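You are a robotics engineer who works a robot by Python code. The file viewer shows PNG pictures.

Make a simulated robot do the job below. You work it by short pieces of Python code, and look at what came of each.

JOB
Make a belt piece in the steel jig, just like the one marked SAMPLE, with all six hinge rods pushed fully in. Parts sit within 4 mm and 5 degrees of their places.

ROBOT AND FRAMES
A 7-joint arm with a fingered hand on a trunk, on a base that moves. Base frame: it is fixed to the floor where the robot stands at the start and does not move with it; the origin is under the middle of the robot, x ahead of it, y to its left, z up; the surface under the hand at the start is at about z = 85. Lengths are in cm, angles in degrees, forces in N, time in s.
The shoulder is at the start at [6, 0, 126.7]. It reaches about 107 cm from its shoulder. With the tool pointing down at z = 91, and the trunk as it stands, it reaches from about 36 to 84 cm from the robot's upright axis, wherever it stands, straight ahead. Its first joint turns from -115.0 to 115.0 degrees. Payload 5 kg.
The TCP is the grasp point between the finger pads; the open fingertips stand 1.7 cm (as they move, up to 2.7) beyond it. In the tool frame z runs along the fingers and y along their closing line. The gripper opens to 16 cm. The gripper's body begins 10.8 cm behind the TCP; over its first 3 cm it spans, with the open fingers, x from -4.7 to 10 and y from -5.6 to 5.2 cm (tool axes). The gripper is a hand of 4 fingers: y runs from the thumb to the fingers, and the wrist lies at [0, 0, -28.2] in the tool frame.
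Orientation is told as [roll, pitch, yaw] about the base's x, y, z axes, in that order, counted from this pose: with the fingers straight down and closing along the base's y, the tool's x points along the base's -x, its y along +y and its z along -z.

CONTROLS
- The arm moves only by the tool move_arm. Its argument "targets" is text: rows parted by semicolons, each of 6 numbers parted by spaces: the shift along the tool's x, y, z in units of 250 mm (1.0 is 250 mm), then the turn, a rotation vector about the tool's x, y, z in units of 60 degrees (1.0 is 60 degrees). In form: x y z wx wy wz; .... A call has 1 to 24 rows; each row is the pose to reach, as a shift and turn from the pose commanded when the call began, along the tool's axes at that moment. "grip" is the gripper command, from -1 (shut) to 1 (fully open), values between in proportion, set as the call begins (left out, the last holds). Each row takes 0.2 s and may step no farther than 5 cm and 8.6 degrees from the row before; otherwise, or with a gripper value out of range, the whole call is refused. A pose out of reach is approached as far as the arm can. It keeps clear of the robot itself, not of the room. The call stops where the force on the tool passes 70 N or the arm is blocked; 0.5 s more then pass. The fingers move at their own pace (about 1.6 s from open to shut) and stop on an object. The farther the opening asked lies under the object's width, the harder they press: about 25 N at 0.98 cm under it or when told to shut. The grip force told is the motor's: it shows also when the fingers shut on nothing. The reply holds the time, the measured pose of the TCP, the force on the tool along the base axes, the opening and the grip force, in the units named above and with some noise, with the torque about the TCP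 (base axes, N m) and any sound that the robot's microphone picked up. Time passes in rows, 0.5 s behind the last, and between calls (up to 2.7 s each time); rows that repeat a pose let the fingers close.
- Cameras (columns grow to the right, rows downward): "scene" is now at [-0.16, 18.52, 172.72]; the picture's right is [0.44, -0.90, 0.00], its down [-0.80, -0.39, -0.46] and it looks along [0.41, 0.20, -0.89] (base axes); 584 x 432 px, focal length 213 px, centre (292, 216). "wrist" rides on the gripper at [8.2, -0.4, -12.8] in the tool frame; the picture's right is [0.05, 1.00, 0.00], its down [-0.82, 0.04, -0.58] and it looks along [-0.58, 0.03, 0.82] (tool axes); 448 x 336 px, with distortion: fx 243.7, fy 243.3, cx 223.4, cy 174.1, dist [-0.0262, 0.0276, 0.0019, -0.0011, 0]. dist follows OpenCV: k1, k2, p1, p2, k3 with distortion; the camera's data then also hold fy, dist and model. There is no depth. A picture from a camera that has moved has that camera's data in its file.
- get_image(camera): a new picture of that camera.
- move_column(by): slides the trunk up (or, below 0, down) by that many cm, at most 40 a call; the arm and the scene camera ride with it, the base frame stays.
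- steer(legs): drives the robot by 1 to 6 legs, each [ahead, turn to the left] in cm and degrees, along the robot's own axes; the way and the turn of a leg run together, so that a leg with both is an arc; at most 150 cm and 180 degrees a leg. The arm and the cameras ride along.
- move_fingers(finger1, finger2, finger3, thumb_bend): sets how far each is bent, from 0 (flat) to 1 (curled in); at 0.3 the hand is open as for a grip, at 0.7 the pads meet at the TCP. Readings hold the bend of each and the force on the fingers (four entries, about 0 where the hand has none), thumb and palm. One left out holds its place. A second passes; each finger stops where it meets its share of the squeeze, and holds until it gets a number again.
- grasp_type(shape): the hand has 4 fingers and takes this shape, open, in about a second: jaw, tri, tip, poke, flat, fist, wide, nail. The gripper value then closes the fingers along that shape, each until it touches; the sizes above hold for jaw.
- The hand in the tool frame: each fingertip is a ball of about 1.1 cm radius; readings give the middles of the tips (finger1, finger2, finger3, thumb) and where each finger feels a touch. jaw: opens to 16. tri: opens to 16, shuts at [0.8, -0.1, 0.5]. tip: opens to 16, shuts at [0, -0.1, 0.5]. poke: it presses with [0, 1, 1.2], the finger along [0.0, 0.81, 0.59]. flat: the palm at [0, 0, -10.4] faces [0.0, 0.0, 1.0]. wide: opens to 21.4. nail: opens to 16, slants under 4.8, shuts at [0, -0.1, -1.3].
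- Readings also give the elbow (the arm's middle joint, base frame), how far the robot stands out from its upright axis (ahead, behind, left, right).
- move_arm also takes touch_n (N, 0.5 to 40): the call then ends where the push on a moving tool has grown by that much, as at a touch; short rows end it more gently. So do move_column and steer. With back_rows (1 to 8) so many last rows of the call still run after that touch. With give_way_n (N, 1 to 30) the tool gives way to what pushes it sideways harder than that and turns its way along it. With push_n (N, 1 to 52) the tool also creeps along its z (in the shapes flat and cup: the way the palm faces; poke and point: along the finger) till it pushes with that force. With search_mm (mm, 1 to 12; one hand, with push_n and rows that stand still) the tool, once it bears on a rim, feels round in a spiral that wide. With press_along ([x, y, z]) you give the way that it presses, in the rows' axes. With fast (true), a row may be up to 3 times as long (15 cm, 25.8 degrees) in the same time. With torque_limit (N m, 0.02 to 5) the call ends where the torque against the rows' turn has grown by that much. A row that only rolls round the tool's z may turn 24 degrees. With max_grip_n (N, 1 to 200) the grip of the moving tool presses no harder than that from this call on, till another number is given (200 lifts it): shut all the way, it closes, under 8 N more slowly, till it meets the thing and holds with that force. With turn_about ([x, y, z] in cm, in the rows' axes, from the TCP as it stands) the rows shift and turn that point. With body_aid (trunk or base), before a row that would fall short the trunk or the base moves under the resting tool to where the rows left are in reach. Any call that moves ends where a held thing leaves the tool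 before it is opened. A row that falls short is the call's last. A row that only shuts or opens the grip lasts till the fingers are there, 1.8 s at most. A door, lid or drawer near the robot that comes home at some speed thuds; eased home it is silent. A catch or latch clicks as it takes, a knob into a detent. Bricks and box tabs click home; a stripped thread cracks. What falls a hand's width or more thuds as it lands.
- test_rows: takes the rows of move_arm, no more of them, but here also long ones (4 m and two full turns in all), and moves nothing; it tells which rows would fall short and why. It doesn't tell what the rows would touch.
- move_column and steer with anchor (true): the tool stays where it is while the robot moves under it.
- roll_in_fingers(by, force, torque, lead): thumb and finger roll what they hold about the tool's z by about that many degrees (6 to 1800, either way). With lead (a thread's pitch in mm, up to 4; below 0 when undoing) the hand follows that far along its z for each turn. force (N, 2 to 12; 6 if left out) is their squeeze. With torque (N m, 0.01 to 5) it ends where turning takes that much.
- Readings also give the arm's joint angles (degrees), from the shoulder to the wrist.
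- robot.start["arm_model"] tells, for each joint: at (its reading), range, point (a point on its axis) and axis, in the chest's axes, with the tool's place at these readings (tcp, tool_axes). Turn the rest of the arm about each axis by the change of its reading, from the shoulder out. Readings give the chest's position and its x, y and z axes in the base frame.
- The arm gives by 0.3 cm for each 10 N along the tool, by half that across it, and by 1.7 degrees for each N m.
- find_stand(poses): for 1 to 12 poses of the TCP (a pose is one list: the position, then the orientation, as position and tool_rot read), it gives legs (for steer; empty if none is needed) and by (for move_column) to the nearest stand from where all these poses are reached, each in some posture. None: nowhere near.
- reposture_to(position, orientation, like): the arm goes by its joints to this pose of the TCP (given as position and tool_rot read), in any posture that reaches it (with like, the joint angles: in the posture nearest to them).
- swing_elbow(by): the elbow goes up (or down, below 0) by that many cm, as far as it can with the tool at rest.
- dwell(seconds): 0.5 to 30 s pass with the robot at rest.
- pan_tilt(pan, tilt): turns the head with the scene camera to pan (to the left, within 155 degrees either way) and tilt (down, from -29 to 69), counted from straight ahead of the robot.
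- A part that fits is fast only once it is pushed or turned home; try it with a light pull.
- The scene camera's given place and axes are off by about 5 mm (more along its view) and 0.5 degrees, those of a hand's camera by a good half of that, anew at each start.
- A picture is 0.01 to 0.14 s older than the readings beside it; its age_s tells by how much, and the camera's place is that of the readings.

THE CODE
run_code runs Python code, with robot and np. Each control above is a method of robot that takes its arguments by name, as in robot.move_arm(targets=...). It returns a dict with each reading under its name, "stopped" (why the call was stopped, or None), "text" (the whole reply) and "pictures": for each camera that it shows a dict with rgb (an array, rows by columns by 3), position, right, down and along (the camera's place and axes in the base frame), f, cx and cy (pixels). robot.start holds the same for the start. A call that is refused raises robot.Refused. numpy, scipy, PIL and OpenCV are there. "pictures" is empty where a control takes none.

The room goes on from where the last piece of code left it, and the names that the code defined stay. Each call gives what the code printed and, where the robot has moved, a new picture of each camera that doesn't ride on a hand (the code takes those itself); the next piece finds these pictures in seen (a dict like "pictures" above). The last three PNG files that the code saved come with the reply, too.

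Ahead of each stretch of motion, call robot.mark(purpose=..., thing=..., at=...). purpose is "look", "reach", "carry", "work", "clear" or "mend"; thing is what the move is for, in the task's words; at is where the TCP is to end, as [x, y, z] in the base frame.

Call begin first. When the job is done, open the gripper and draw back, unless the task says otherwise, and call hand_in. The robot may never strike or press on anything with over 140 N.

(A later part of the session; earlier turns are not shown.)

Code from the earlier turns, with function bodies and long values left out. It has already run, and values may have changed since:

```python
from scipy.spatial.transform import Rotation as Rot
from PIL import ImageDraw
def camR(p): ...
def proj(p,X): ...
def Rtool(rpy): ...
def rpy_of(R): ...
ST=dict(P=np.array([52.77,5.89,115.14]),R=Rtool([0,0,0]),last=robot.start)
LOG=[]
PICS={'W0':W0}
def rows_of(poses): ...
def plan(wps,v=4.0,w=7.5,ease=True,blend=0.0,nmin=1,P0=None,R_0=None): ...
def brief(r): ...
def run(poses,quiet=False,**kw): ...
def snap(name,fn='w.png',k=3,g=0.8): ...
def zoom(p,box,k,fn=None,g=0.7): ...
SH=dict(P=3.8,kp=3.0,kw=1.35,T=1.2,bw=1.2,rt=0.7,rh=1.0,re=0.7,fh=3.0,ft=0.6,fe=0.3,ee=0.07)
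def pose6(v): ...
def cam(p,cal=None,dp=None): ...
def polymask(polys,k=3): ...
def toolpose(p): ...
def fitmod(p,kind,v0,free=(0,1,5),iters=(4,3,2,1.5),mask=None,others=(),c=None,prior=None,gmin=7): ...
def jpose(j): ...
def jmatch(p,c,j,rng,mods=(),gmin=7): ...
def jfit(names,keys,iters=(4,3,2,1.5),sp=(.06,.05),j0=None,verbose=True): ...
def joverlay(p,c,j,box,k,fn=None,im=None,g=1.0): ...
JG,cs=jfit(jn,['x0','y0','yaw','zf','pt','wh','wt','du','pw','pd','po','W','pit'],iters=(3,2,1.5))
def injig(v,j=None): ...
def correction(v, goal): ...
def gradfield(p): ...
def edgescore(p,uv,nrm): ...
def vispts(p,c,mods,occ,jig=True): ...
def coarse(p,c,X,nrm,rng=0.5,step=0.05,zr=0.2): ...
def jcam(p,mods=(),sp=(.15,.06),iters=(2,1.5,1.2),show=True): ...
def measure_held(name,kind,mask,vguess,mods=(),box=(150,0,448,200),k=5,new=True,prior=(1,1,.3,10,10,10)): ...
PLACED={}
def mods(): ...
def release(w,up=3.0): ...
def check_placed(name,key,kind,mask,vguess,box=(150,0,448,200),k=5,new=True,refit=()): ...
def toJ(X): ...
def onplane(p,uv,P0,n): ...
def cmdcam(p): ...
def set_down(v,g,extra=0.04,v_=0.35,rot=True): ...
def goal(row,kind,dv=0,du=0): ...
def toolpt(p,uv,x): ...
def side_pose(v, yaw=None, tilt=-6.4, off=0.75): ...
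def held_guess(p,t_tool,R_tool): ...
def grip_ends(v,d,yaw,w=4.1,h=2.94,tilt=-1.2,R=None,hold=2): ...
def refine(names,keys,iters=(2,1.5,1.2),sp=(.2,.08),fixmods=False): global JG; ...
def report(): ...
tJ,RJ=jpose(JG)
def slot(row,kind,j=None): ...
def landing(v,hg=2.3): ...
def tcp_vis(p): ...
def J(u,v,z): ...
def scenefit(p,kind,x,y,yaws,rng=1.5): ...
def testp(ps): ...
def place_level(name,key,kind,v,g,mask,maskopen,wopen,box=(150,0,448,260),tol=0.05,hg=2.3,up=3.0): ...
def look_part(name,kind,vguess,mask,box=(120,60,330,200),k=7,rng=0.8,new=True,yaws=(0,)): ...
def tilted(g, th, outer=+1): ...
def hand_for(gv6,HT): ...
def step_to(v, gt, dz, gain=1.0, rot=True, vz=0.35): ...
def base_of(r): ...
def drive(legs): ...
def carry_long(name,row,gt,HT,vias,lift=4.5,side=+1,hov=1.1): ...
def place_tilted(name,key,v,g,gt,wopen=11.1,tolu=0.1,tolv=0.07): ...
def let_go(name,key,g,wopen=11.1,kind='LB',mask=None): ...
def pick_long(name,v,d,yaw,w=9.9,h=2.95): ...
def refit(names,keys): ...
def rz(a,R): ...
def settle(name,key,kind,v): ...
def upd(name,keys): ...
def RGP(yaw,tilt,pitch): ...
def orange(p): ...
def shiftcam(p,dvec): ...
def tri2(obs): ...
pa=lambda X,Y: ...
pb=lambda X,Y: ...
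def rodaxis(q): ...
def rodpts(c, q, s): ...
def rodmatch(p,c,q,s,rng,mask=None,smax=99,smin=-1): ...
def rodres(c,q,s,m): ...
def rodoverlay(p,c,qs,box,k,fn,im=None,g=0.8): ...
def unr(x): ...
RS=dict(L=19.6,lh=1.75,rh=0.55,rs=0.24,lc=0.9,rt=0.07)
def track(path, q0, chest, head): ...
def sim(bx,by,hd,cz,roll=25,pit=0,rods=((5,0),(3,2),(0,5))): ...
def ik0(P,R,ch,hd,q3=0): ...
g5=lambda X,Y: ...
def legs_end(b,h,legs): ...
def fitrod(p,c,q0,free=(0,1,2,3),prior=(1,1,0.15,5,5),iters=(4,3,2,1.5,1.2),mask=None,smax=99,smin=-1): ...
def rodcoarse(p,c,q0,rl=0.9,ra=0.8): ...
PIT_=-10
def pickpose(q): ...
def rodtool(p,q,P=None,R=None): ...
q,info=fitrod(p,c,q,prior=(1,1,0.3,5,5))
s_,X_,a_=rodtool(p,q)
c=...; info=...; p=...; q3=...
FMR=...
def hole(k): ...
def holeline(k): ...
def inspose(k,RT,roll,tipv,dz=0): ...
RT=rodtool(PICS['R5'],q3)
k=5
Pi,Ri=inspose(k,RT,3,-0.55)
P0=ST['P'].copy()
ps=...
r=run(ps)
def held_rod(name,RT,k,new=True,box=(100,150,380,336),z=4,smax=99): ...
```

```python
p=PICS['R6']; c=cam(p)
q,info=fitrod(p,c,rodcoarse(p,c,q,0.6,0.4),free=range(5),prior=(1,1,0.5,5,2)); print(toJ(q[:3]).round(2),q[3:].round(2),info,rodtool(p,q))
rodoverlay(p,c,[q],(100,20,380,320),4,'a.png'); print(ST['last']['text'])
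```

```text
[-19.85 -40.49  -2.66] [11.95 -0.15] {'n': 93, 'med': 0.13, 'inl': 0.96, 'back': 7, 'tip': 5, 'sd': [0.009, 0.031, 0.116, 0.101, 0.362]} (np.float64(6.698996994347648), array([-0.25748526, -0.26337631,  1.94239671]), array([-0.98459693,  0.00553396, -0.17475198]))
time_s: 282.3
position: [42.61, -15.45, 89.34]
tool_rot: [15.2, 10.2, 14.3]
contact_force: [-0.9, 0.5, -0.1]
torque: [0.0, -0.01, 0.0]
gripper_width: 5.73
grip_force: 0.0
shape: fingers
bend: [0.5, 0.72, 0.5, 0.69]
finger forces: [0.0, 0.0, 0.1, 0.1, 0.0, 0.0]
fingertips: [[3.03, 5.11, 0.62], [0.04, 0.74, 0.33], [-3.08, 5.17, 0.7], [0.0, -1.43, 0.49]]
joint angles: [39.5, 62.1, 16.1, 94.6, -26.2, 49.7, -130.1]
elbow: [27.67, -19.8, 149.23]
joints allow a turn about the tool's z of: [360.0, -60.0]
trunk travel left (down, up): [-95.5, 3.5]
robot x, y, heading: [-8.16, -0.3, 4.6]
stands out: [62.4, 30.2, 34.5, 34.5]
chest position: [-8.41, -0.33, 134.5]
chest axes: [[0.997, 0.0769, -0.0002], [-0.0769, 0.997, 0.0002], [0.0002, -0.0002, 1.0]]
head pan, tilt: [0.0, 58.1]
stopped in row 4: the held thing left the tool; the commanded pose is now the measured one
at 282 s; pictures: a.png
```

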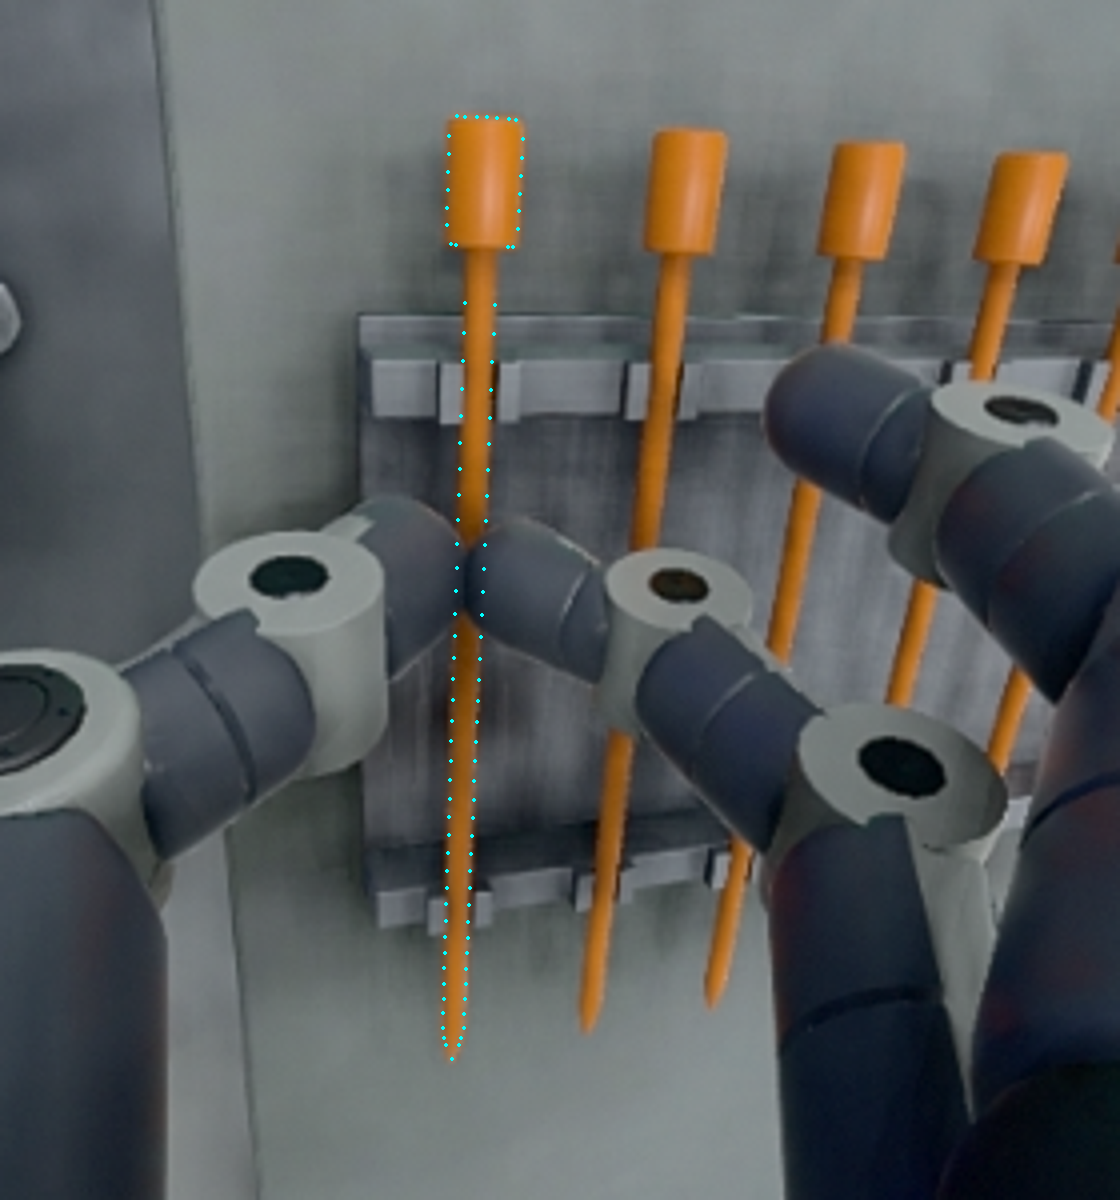

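```python
ROLLP=10; ZG=0.6
Pg,Rg=pickpose(q); tg=ST['P']+Pg-toolpose(p)[0]
robot.mark(purpose='mend',thing='first hinge rod',at=tg.round(1).tolist())
r=robot.move_fingers(finger2=0.679,thumb_bend=0.679); ST['last']=r
r=run([(tg-Rg[:,2]*1.35,Rot.from_matrix([ST['R'],Rg]).mean().as_matrix()),(tg-Rg[:,2]*1.2,Rg),(tg-Rg[:,2]*0.7,Rg),(tg-Rg[:,2]*0.25,Rg),(tg,Rg)]); print(r['fingertips'])
p=snap('R7',None); c=cam(p); q[4]=0
q,info=fitrod(p,c,rodcoarse(p,c,q,0.4,0.4),prior=(1,1,0.3,5,5)); print(toJ(q[:3]).round(2),q[3:].round(2),info,rodtool(p,q))
rodoverlay(p,c,[q],(100,20,380,320),4,'a.png')
```

```text
Traceback (most recent call last):
  File "code145", line 6, in <module>
    r=run([(tg-Rg[:,2]*1.35,Rot.from_matrix([ST['R'],Rg]).mean().as_matrix()),(tg-Rg[:,2]*1.2,Rg),(tg-Rg[:,2]*0.7,Rg),(tg-Rg[:,2]*0.25,Rg),(tg,Rg)]); print(r['fingertips'])
  File "code6", line 41, in run
    r=robot.move_arm(targets=rows_of(ch),**kw); ST['last']=r
Refused: row 1 steps farther than a row can; nothing moved
at 283 s; pictures: scene
```

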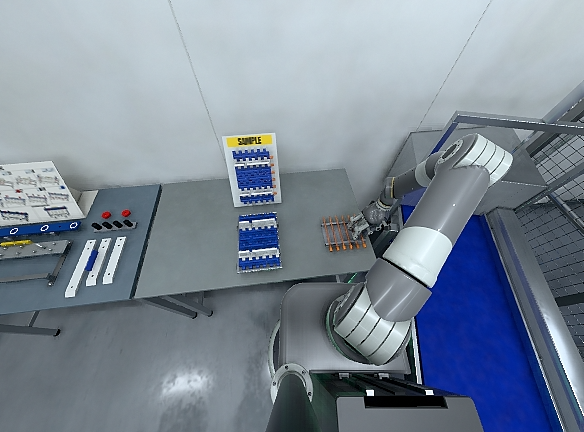

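```python
def run(poses,quiet=False,**kw):
    for i in range(0,len(poses),24):
        ch=poses[i:i+24]
        r=robot.move_arm(targets=rows_of(ch),**kw); ST['last']=r
        if r['stopped'] or 'push_n' in kw or 'give_way_n' in kw: ST['P']=np.array(r['position'],float); ST['R']=Rtool(r['tool_rot'])
        else: ST['P'],ST['R']=ch[-1]
        LOG.append((ch[-1],{k:v for k,v in r.items() if k!='pictures'}))
        if r['stopped']: break
    if not quiet: brief(r)
    return r
ST['R']=toolpose(PICS['R6'])[1]; print(rpy_of(ST['R']),ST['P'],tg,ST['last']['fingertips'])
r=run([(tg-Rg[:,2]*1.35,Rot.from_matrix([ST['R'],Rg]).mean().as_matrix()),(tg-Rg[:,2]*1.2,Rg),(tg-Rg[:,2]*0.7,Rg),(tg-Rg[:,2]*0.25,Rg),(tg,Rg)]); print(r['fingertips'])
p=snap('R7',None); c=cam(p); q[4]=0
q,info=fitrod(p,c,rodcoarse(p,c,q,0.4,0.4),prior=(1,1,0.3,5,5)); print(toJ(q[:3]).round(2),q[3:].round(2),info,rodtool(p,q))
rodoverlay(p,c,[q],(100,20,380,320),4,'a.png')
```

```text
[15.05657847  9.96002911 14.24404552] [ 42.61 -15.45  89.34] [ 42.49463531 -15.32709162  87.96280624] [[3.03, 5.11, 0.62], [0.04, 1.63, 0.7], [-3.08, 5.17, 0.7], [0.0, -1.8, 0.4]]
t=284.4 pos [42.46, -15.42, 88.01] rot [10.2, 10.0, 14.0] F [0.3, 0.5, 0.7] w 6.07 gf 0.0 ff [0.0, 0.0, 0.0, 0.1, 0.1, 0.0] q [35.6, 61.5, 13.2, 97.2, -27.0, 43.2, -123.6] chest [-8.42, -0.33, 134.5] 
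  > joints allow a turn about the tool's z of: [360.0, -60.0]
[[3.03, 5.11, 0.62], [0.04, 1.63, 0.7], [-3.08, 5.17, 0.7], [0.0, -1.82, 0.41]]
[-19.98 -40.45  -2.71] [11.82  0.  ] {'n': 100, 'med': 0.15, 'inl': 0.99, 'back': 7, 'tip': 5, 'sd': [0.008, 0.009, 0.037, 0.034]} (np.float64(6.600770655557419), array([-0.03732754, -0.03708518,  0.7123244 ]), array([-0.98476915, -0.00397793, -0.17382144]))
at 284 s; pictures: scene, a.png
```

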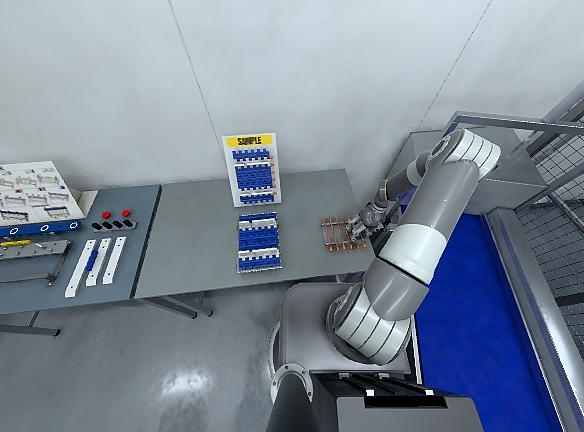

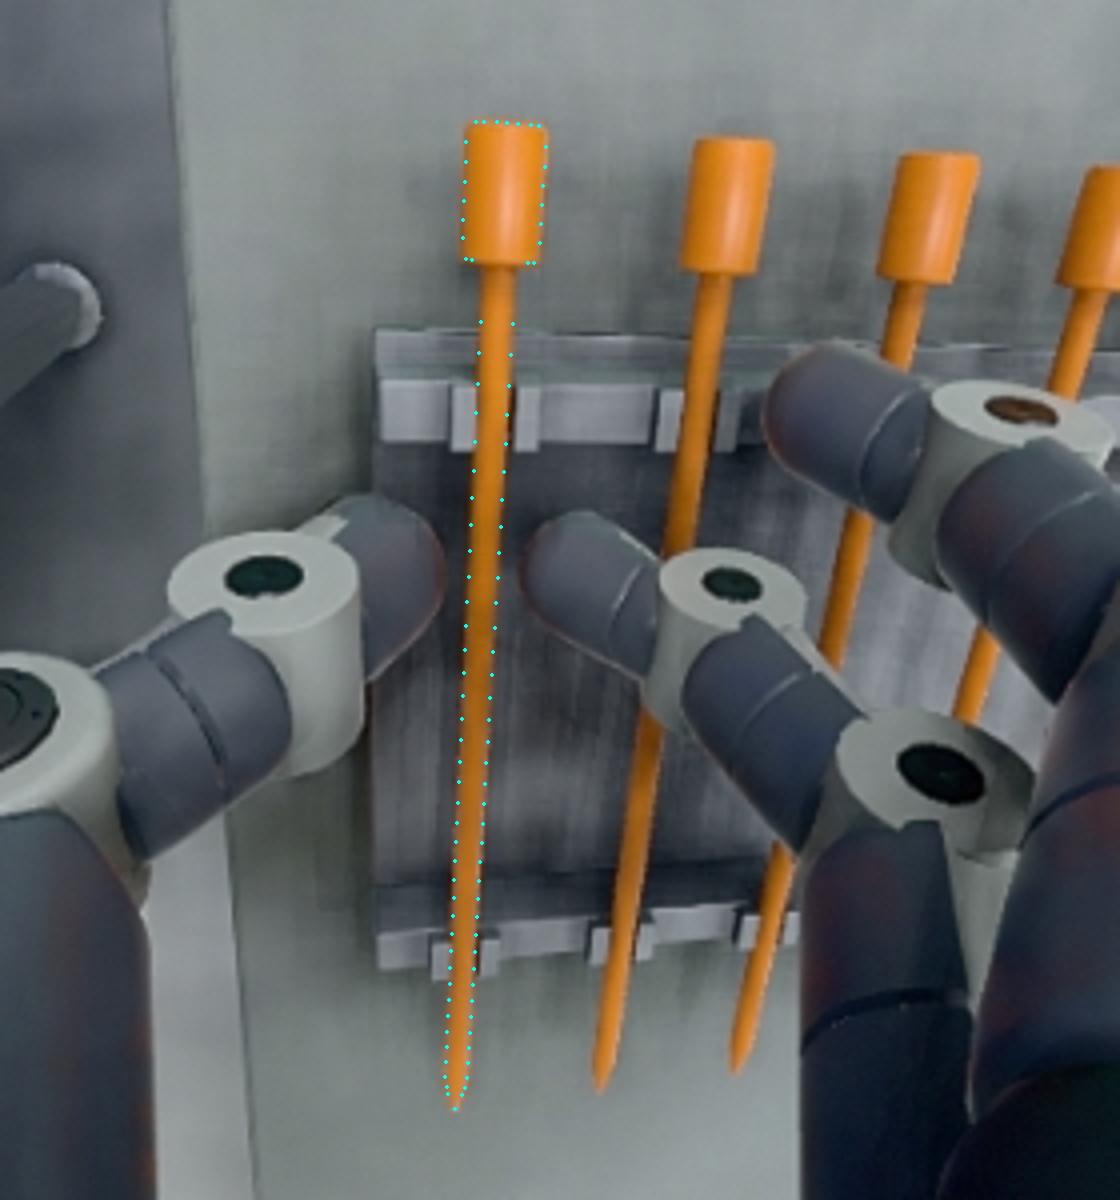

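```python
r=run([(ST['P']+ST['R'][:,2]*0.1,ST['R'])],quiet=True); print(r['finger forces'])
r=robot.move_fingers(finger2=0.742,thumb_bend=0.711); ST['last']=r; brief(r); print(r['fingertips'],r['bend'])
p=snap('R8',None); c=cam(p)
q3,info=fitrod(p,c,q,prior=(1,1,0.2,5,1)); print(toJ(q3[:3]).round(2),q3[3:].round(2),info,rodtool(p,q3))
rodoverlay(p,c,[q3],(100,20,380,320),4,'a.png')
```

```text
[0.0, 0.1, 0.1, 0.0, 0.0, 0.1]
t=285.9 pos [42.48, -15.31, 87.93] rot [10.2, 10.0, 13.9] F [0.0, -1.7, -0.4] w 5.37 gf 5.7 ff [0.0, 5.2, 0.0, 0.0, 7.4, 0.0] q [35.6, 61.7, 13.2, 97.1, -27.1, 43.2, -123.6] chest [-8.43, -0.33, 134.5] 
  > mean force: [0.19, -0.41, 0.12]
  > touch: [-, [0.05, 0.36, 0.68], -, [-0.02, -0.03, 0.59]]
[[3.03, 5.11, 0.62], [-0.05, 1.14, 0.36], [-3.08, 5.17, 0.7], [-0.07, -1.13, 0.4]] [0.5, 0.7, 0.5, 0.7]
[-19.93 -40.37  -2.55] [11.84  0.  ] {'n': 97, 'med': 0.15, 'inl': 0.95, 'back': 7, 'tip': 5, 'sd': [0.008, 0.009, 0.036, 0.034]} (np.float64(6.606002344729138), array([-0.02481654,  0.09998626,  0.63723203]), array([-0.98448594, -0.00357365, -0.1754271 ]))
at 286 s; pictures: scene, a.png
```

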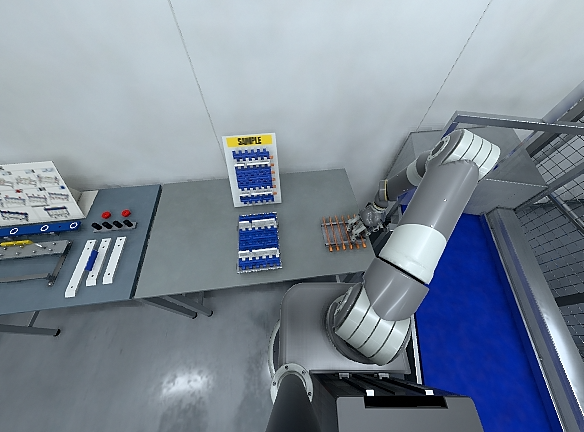

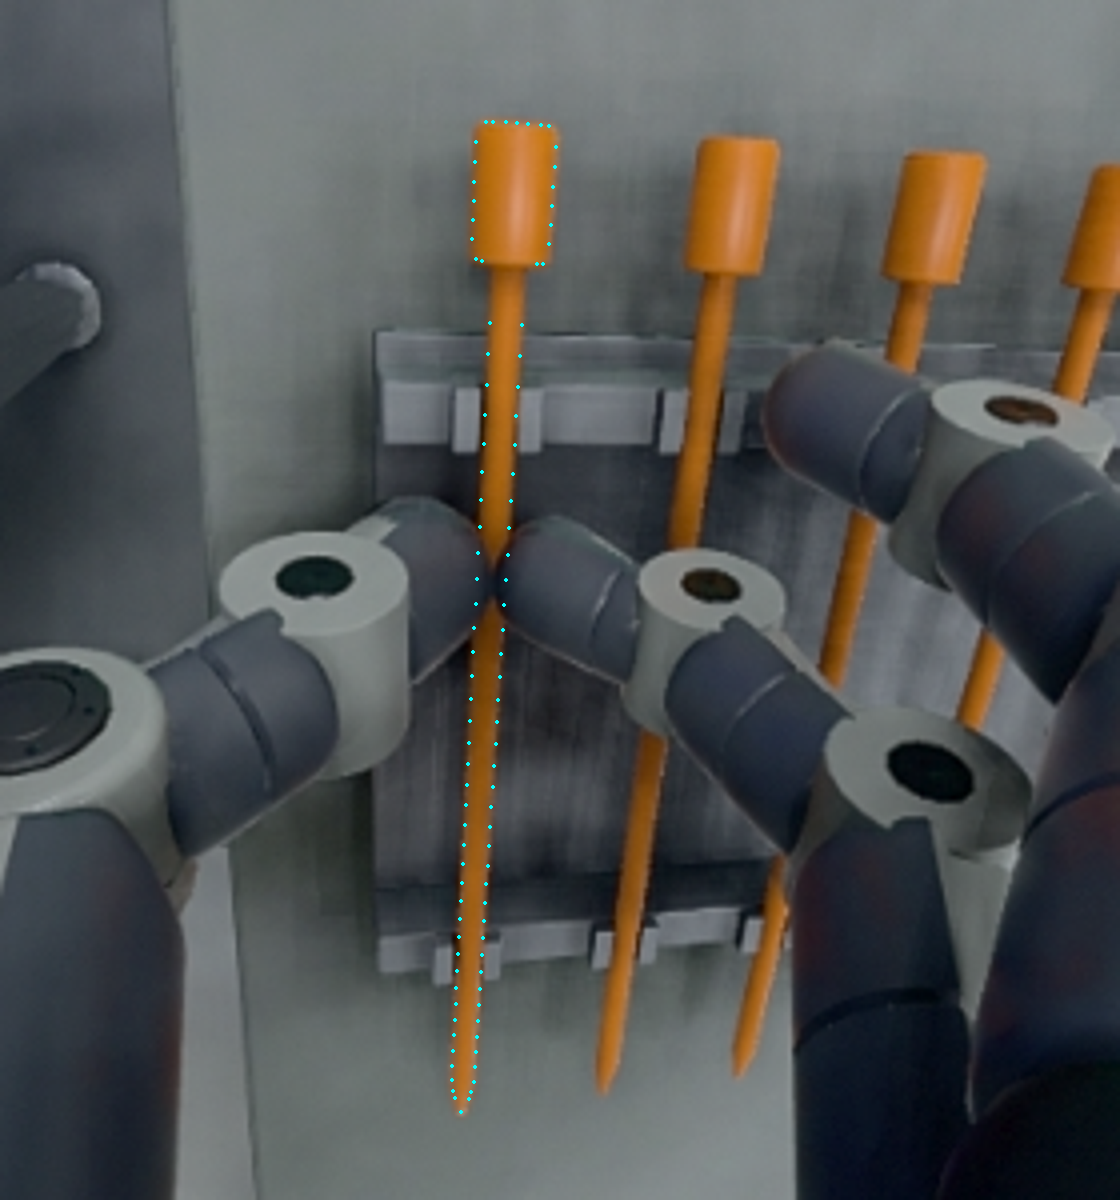

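```python
P0=ST['P'].copy(); o=-RJ[:,1]*0.06
robot.mark(purpose='carry',thing='first hinge rod to the hinge between rows 6 and 7',at=Pi.round(1).tolist())
r=run([(P0+o+[0,0,z],ST['R']) for z in (0.08,0.3,0.65,1.1)]); print(r['fingertips'])
p=snap('R9',None); c=cam(p); q0=q3.copy(); q0[2]+=0 if r['stopped'] else 1.1
q4,info=fitrod(p,c,rodcoarse(p,c,q0,0.4,0.4),free=range(5),prior=(1,1,0.5,5,2)); print(toJ(q4[:3]).round(2),q4[3:].round(2),info,rodtool(p,q4))
rodoverlay(p,c,[q4],(100,20,380,320),4,'a.png')
```

```text
t=287.1 pos [42.57, -15.39, 89.01] rot [10.2, 10.0, 14.0] F [-0.8, 0.1, 0.2] w 5.28 gf 6.4 ff [0.0, 6.1, 0.0, 0.1, 5.6, 0.0] q [35.8, 60.3, 13.5, 97.9, -27.1, 43.9, -123.8] chest [-8.44, -0.3, 134.5] 
  > touch: [-, [-0.01, 0.48, 0.56], -, [-0.08, -0.08, 0.58]]
  > joints allow a turn about the tool's z of: [360.0, -60.0]
[[3.03, 5.11, 0.62], [0.07, 1.23, 0.56], [-3.08, 5.17, 0.7], [0.01, -0.95, 0.27]]
[-19.84 -40.45  -1.35] [12.74 -0.57] {'n': 97, 'med': 0.15, 'inl': 0.96, 'back': 7, 'tip': 5, 'sd': [0.007, 0.02, 0.096, 0.068, 0.301]} (np.float64(6.590573133629336), array([-0.00192941,  0.18596807,  0.52168251]), array([-0.98681768,  0.008604  , -0.16160705]))
at 287 s; pictures: scene, a.png
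```

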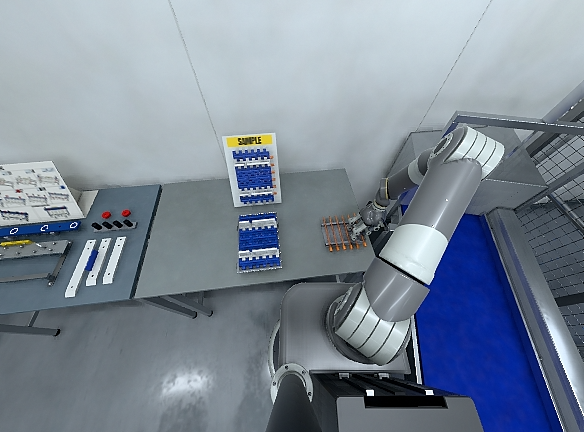

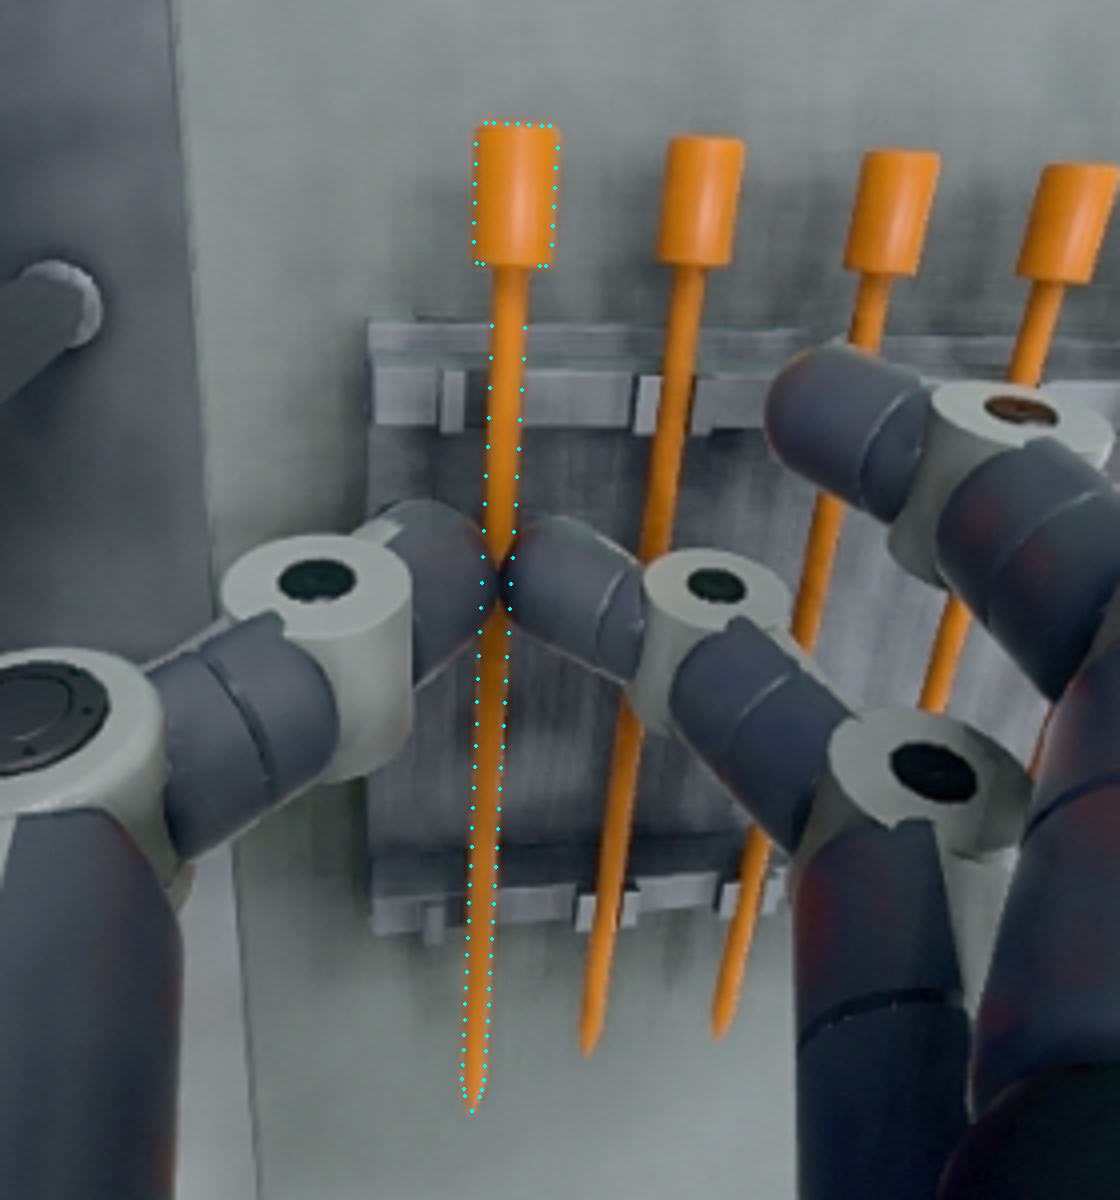

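```python
RT=rodtool(PICS['R9'],q4); k=5
Pi,Ri=inspose(k,RT,3,-0.55); P0=ST['P'].copy()
ps=plan([(P0+[0,0,2.9],ST['R']),(Pi+RJ@np.array([-1.5,-4.5,1.6]),rz(-10,Ri)),(Pi+RJ@np.array([0,-1.5,0.2]),Ri),(Pi,Ri)],v=2.6,w=6.5,blend=0.7)
print(len(ps)); tx=robot.test_rows(targets=rows_of(ps[:23]+[(Pi+RJ[:,1]*9,Ri)]))['text']; print(tx.split('\n')[0])
if tx.startswith('every'):
    r=run(ps); print(r['fingertips'])
    if not r['stopped']:
        qh,RTn=held_rod('R10',RT,5,box=(0,0,448,336),z=3)
        zoom(PICS['R10'],(160,250,320,336),9,'b.png',g=0.7)
```

```text
17
every row is in reach
t=290.9 pos [48.43, 13.78, 91.27] rot [3.2, 9.4, 101.9] F [-0.5, 0.2, -0.8] w 5.28 gf 6.2 ff [0.0, 6.0, 0.0, 0.0, 5.5, 0.0] q [0.6, 58.5, 20.2, 98.8, -57.4, 44.1, -147.6] chest [-8.43, -0.29, 134.5] 
  > touch: [-, [0.01, 0.47, 0.57], -, [0.04, 0.0, 0.62]]
  > joints allow a turn about the tool's z of: [360.0, -30.0]
[[3.03, 5.11, 0.62], [0.07, 1.23, 0.56], [-3.08, 5.17, 0.7], [0.01, -0.95, 0.27]]
  cam shift (base) [ 0.03  0.1  -0.11] coarse [ 0.05  0.05 -0.1 ] 0.68 sd [0.036 0.036 0.041] n [98, 63, 32, 0, 0, 0, 0, 0, 0, 0, 0, 0, 0, 58, 0]
 rod {'n': 95, 'med': 0.12, 'inl': 0.98, 'back': 7, 'tip': 5, 'sd': [0.01, 0.007, 0.094, 0.039, 0.295]} 
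  tip [-1.87 -0.36  0.53] hole u -1.75 yaw 0.29 pitch -0.15 in tool s 6.59 [0.   0.19 0.51] [-0.9875  0.0115 -0.1571] tcp [ -1.58 -13.29   1.06]
at 291 s; pictures: scene, a.png, b.png
```

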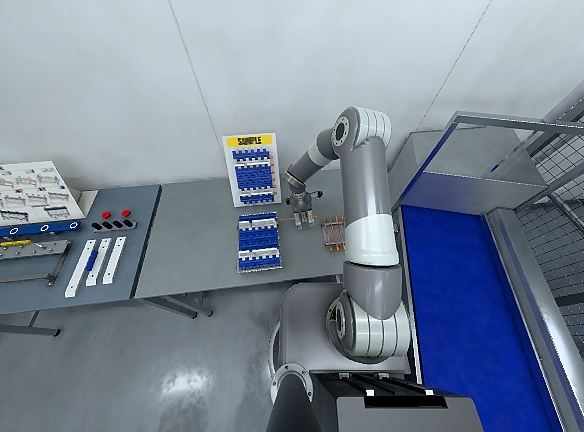

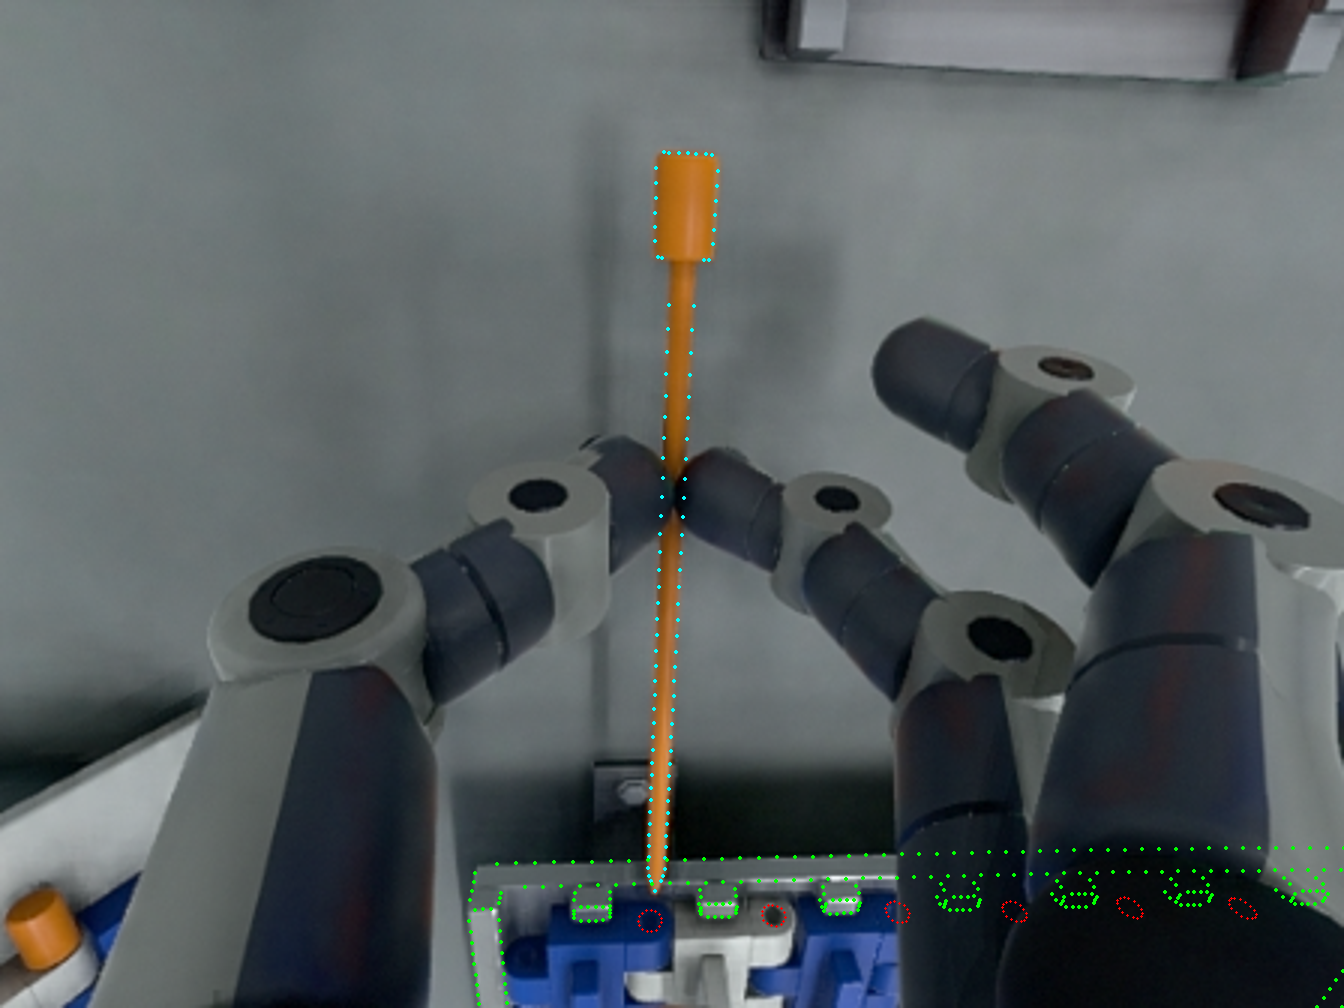

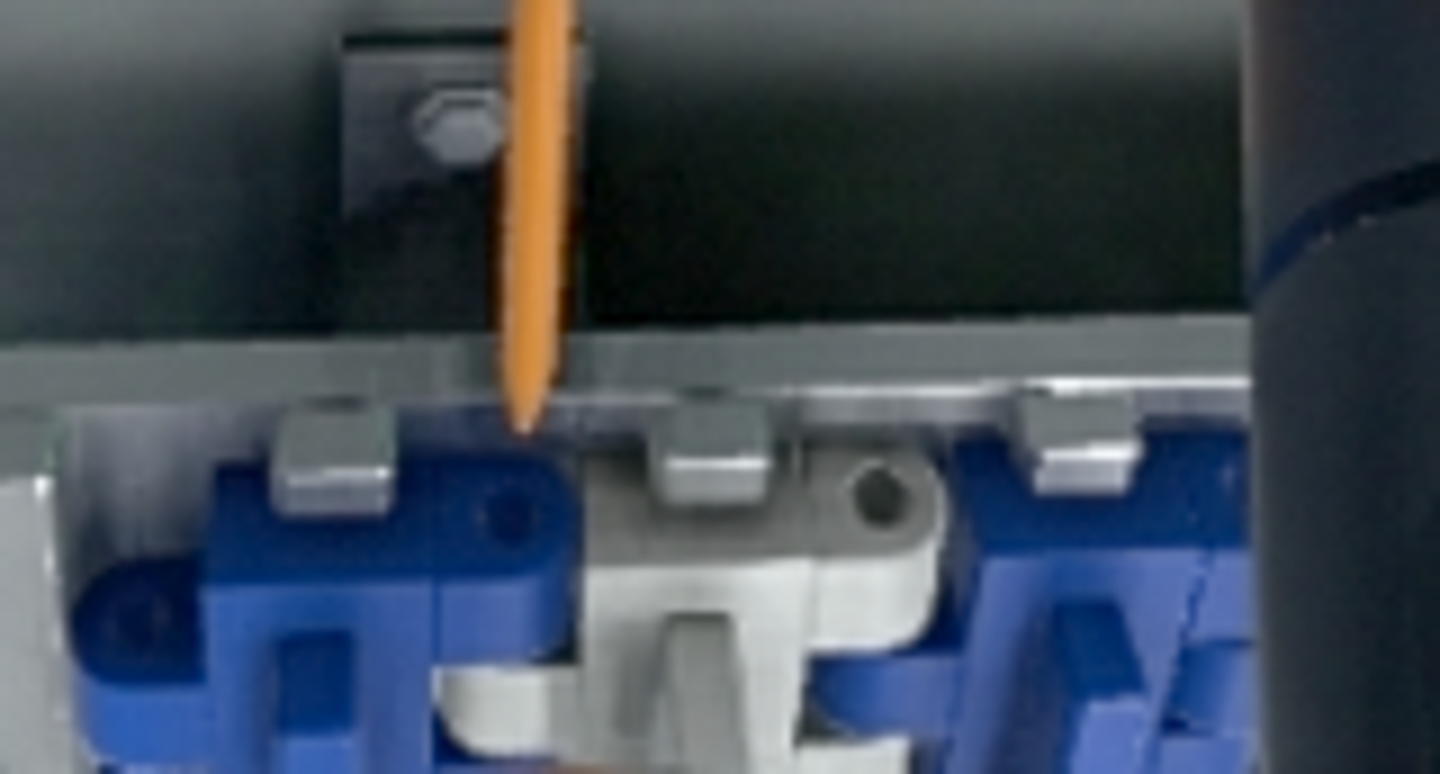

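```python
def rod_corr(qh,k,tipv,gain=1.0,rot=True):
    B,a=rodaxis(qh); tip=B+a*RS['L']; hl=holeline(k); want=J(hl[:3,0].mean(),tipv,0.68)
    D=Rot.from_rotvec(np.cross(a,RJ[:,1])*(gain if rot else 0)).as_matrix()
    e=RJ.T@(want-tip); e[[0,2]]*=gain; Pv=PICS[rod_corr.name]['tcp'][0]
    newP=tip+RJ@e+D@(Pv-tip)
    return ST['P']+newP-Pv,D@ST['R']
rod_corr.name='R10'
P1,R1=rod_corr(qh,5,0.5,gain=0.85); print(RJ.T@(P1-ST['P']))
robot.mark(purpose='work',thing='first hinge rod into the hinge between rows 6 and 7',at=(P1+RJ[:,1]*8).round(1).tolist())
r=run([(P1-RJ[:,1]*0.6,R1),(P1-RJ[:,1]*0.25,R1),(P1,R1)])
qh,RTn=held_rod('R11',RTn,5,box=(160,240,320,336),z=8)
```

```text
[0.03970815 0.86200589 0.0961762 ]
t=291.9 pos [48.32, 14.41, 91.22] rot [3.2, 9.3, 101.3] F [0.4, 0.0, 0.0] w 5.28 gf 5.4 ff [0.1, 6.0, 0.0, 0.0, 5.5, 0.0] q [-0.1, 58.5, 20.3, 98.6, -57.1, 44.4, -146.8] chest [-8.42, -0.29, 134.5] 
  > touch: [-, [0.02, 0.52, 0.65], -, [0.03, 0.01, 0.49]]
  > joints allow a turn about the tool's z of: [360.0, -30.0]
  cam shift (base) [-0.15  0.14 -0.08] coarse [-0.15  0.15 -0.1 ] 0.69 sd [0.035 0.034 0.04 ] n [97, 82, 33, 0, 0, 0, 0, 0, 0, 0, 0, 0, 0, 72, 0]
 rod {'n': 95, 'med': 0.12, 'inl': 0.99, 'back': 7, 'tip': 5, 'sd': [0.01, 0.007, 0.094, 0.04, 0.295]} 
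  tip [-1.77  0.34  0.61] hole u -1.75 yaw -0.27 pitch -0.28 in tool s 6.59 [0.   0.19 0.49] [-0.9877  0.0112 -0.1559] tcp [ -1.61 -12.59   1.14]
at 292 s; pictures: scene, a.png
```

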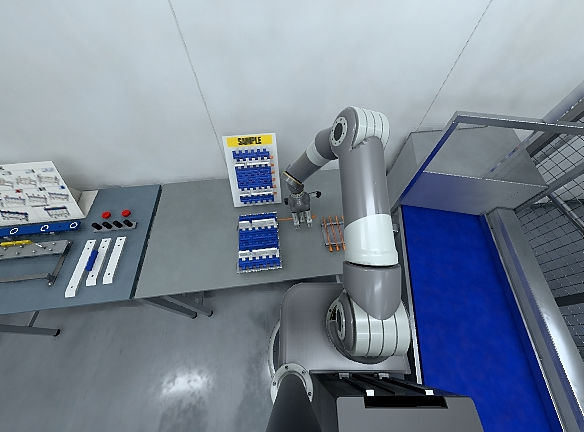

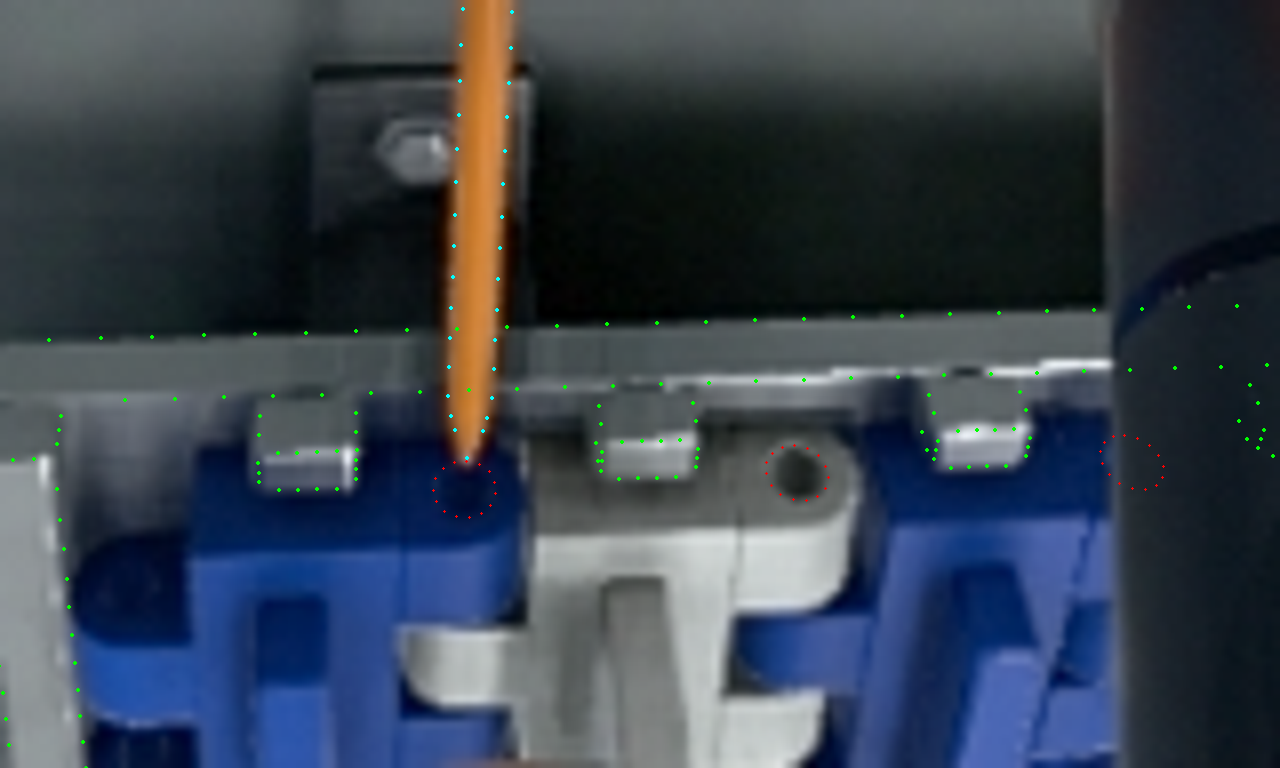

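```python
P0=ST['P'].copy(); up=np.array([0,0,0.05])
r=run([(P0+up+RJ[:,1]*x,ST['R']) for x in (0.3,0.6,0.9,1.3,1.7,2.1,2.5)],touch_n=3.5)
p=snap('R12',None); zoom(p,(160,220,320,336),8,'a.png',g=0.7); zoom(p,(100,20,380,336),3,'b.png',g=0.7)
```

```text
t=293.7 pos [47.73, 16.88, 91.44] rot [3.2, 9.3, 101.3] F [0.3, -1.2, 0.0] w 5.28 gf 5.8 ff [0.0, 6.0, 0.0, 0.0, 5.4, 0.0] q [-2.4, 58.8, 20.8, 97.7, -56.9, 45.5, -145.4] chest [-8.45, -0.28, 134.5] 
  > touch: [-, [0.03, 0.46, 0.58], -, [-0.07, -0.17, 0.56]]
  > joints allow a turn about the tool's z of: [360.0, -30.0]
at 294 s; pictures: scene, a.png, b.png
```

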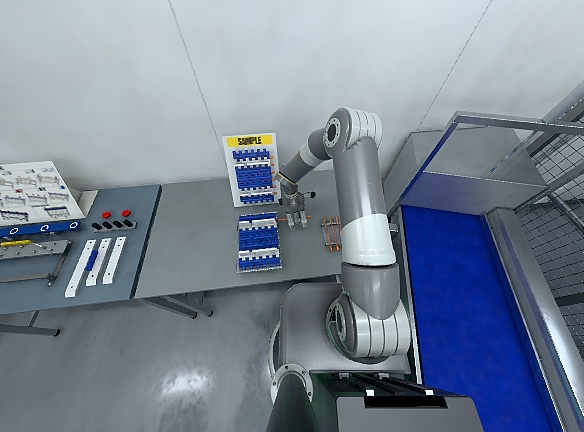

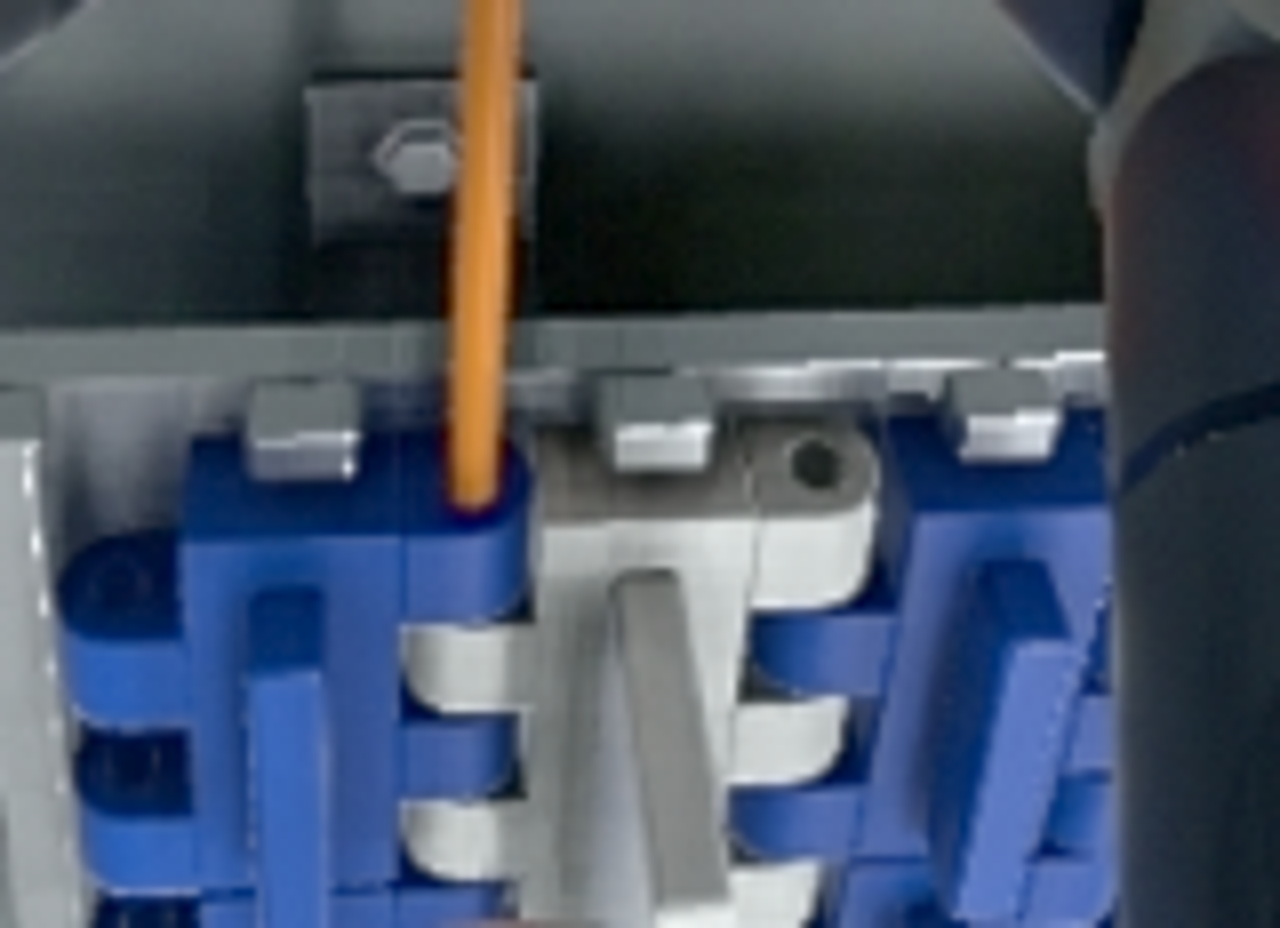

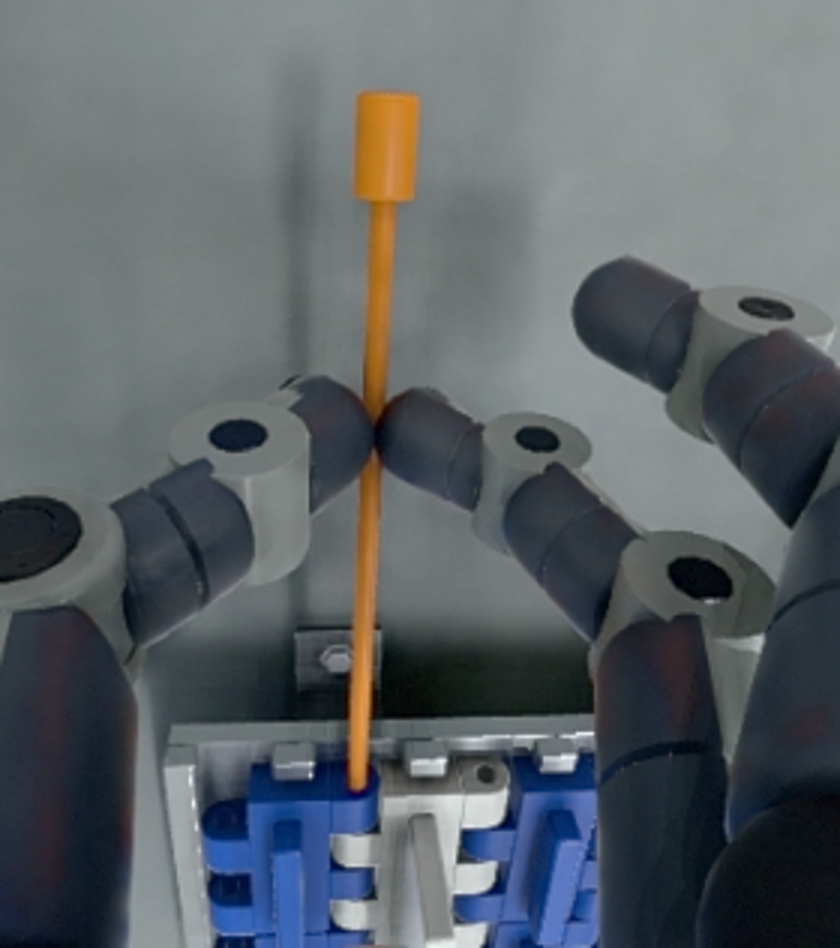

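```python
def regis(name,new=True):
    p=snap(name,None) if new else PICS[name]; p['mask']=FMR; p['occ']=[]
    c=jcam(p,list(PLACED.values()),sp=(.25,.08)); p['c']=c
    c0=cam(p); P,R=toolpose(p); Rc=camR(c).T@camR(c0); Pv=c['position']+Rc@(P-c0['position']); p['tcp']=(Pv,Rc@R); return p,c,Pv,Rc@R
p,c,Pv,Rv=regis('R12',False); print('tcp',toJ(Pv).round(2),'pinch',toJ(Pv+Rv@RTn[1]).round(2),'tip if rigid',toJ(Pv+Rv@(RTn[1]+RTn[2]*(RS['L']-RTn[0]))).round(2))
for key in [(7,'S'),(6,'L')]:
    w,info=fitmod(p,PLACED[key][0],PLACED[key][1],free=range(6),c=c,iters=(2,1.5,1.2),others=[kv for kk,kv in PLACED.items() if kk!=key],prior=(.3,.3,.3,3,3,3)); print(key,(injig(w)-injig(slot(key[0],PLACED[key][0]))).round(2),info)
```

```text
cam shift (base) [ 0.05  0.2  -0.13] coarse [ 0.1   0.15 -0.1 ] 0.71 sd [0.03  0.026 0.032] n [100, 144, 55, 0, 0, 0, 0, 9, 6, 0, 0, 0, 0, 112, 0]
tcp [ -1.63 -10.06   1.29] pinch [ -1.85 -10.14   0.82] tip if rigid [-1.78  2.87  0.76]
(7, 'S') [ 0.14 -0.13  0.08 -0.29 -0.58  0.08] {'n': 142, 'med': 0.21, 'inl': 0.92, 'sd': [0.011, 0.058, 0.039, 0.214, 0.22, 0.163]}
(6, 'L') [ 0.17 -0.27  0.09 -0.36 -0.17  0.7 ] {'n': 114, 'med': 0.18, 'inl': 0.86, 'sd': [0.025, 0.061, 0.037, 0.212, 0.167, 0.151]}
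at 294 s; pictures: none, as the robot has not moved
```

```python
P0=ST['P'].copy(); off=RJ@np.array([0.06,0,-0.09]); xs=np.arange(0.5,5.56,0.505)
r=run([(P0+off*min(1,x/1.5)+RJ[:,1]*x,ST['R']) for x in xs],touch_n=4)
p,c,Pv,Rv=regis('R13'); print('tcp',toJ(Pv).round(2),'pinch',toJ(Pv+Rv@RTn[1]).round(2))
a=Rv@RTn[2]; q0=np.r_[Pv+Rv@RTn[1]-a*RTn[0],np.degrees(np.arctan2(a[1],a[0])),0]
qi,info=fitrod(p,c,q0,free=range(5),prior=(1,1,0.1,5,0.5),smax=10.5); print(toJ(qi[:3]).round(2),qi[3]-JG['yaw']-90,qi[4],info,rodtool(p,qi,Pv,Rv)[:2])
rodoverlay(p,c,[qi],(0,0,448,336),3,'a.png',g=0.7)
```

```text
t=296.3 pos [46.55, 22.49, 91.23] rot [3.2, 9.4, 101.3] F [0.5, -1.2, 0.0] w 5.28 gf 5.7 ff [0.0, 5.9, 0.0, 0.0, 5.7, 0.0] q [-7.6, 60.3, 21.8, 94.9, -56.4, 48.0, -142.4] chest [-8.43, -0.27, 134.5] 
  > touch: [-, [0.01, 0.53, 0.5], -, [-0.03, 0.07, 0.6]]
  > joints allow a turn about the tool's z of: [360.0, -30.0]
  cam shift (base) [-0.13 -0.   -0.1 ] coarse [-0.1   0.05 -0.1 ] 0.69 sd [0.02  0.018 0.024] n [82, 152, 35, 0, 0, 0, 0, 100, 40, 0, 0, 0, 0, 187, 0]
tcp [-1.73 -4.46  1.06] pinch [-1.95 -4.53  0.59]
[ -2.06 -11.12   0.61] -1.0616638076565437 -0.014082160243579007 {'n': 54, 'med': 0.12, 'inl': 0.98, 'back': 7, 'tip': 0, 'sd': [0.009, 0.008, 0.067, 0.081, 0.487]} (np.float64(6.593839234680606), array([0.00512239, 0.18573346, 0.46724802]))
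at 296 s; pictures: scene, a.png
```

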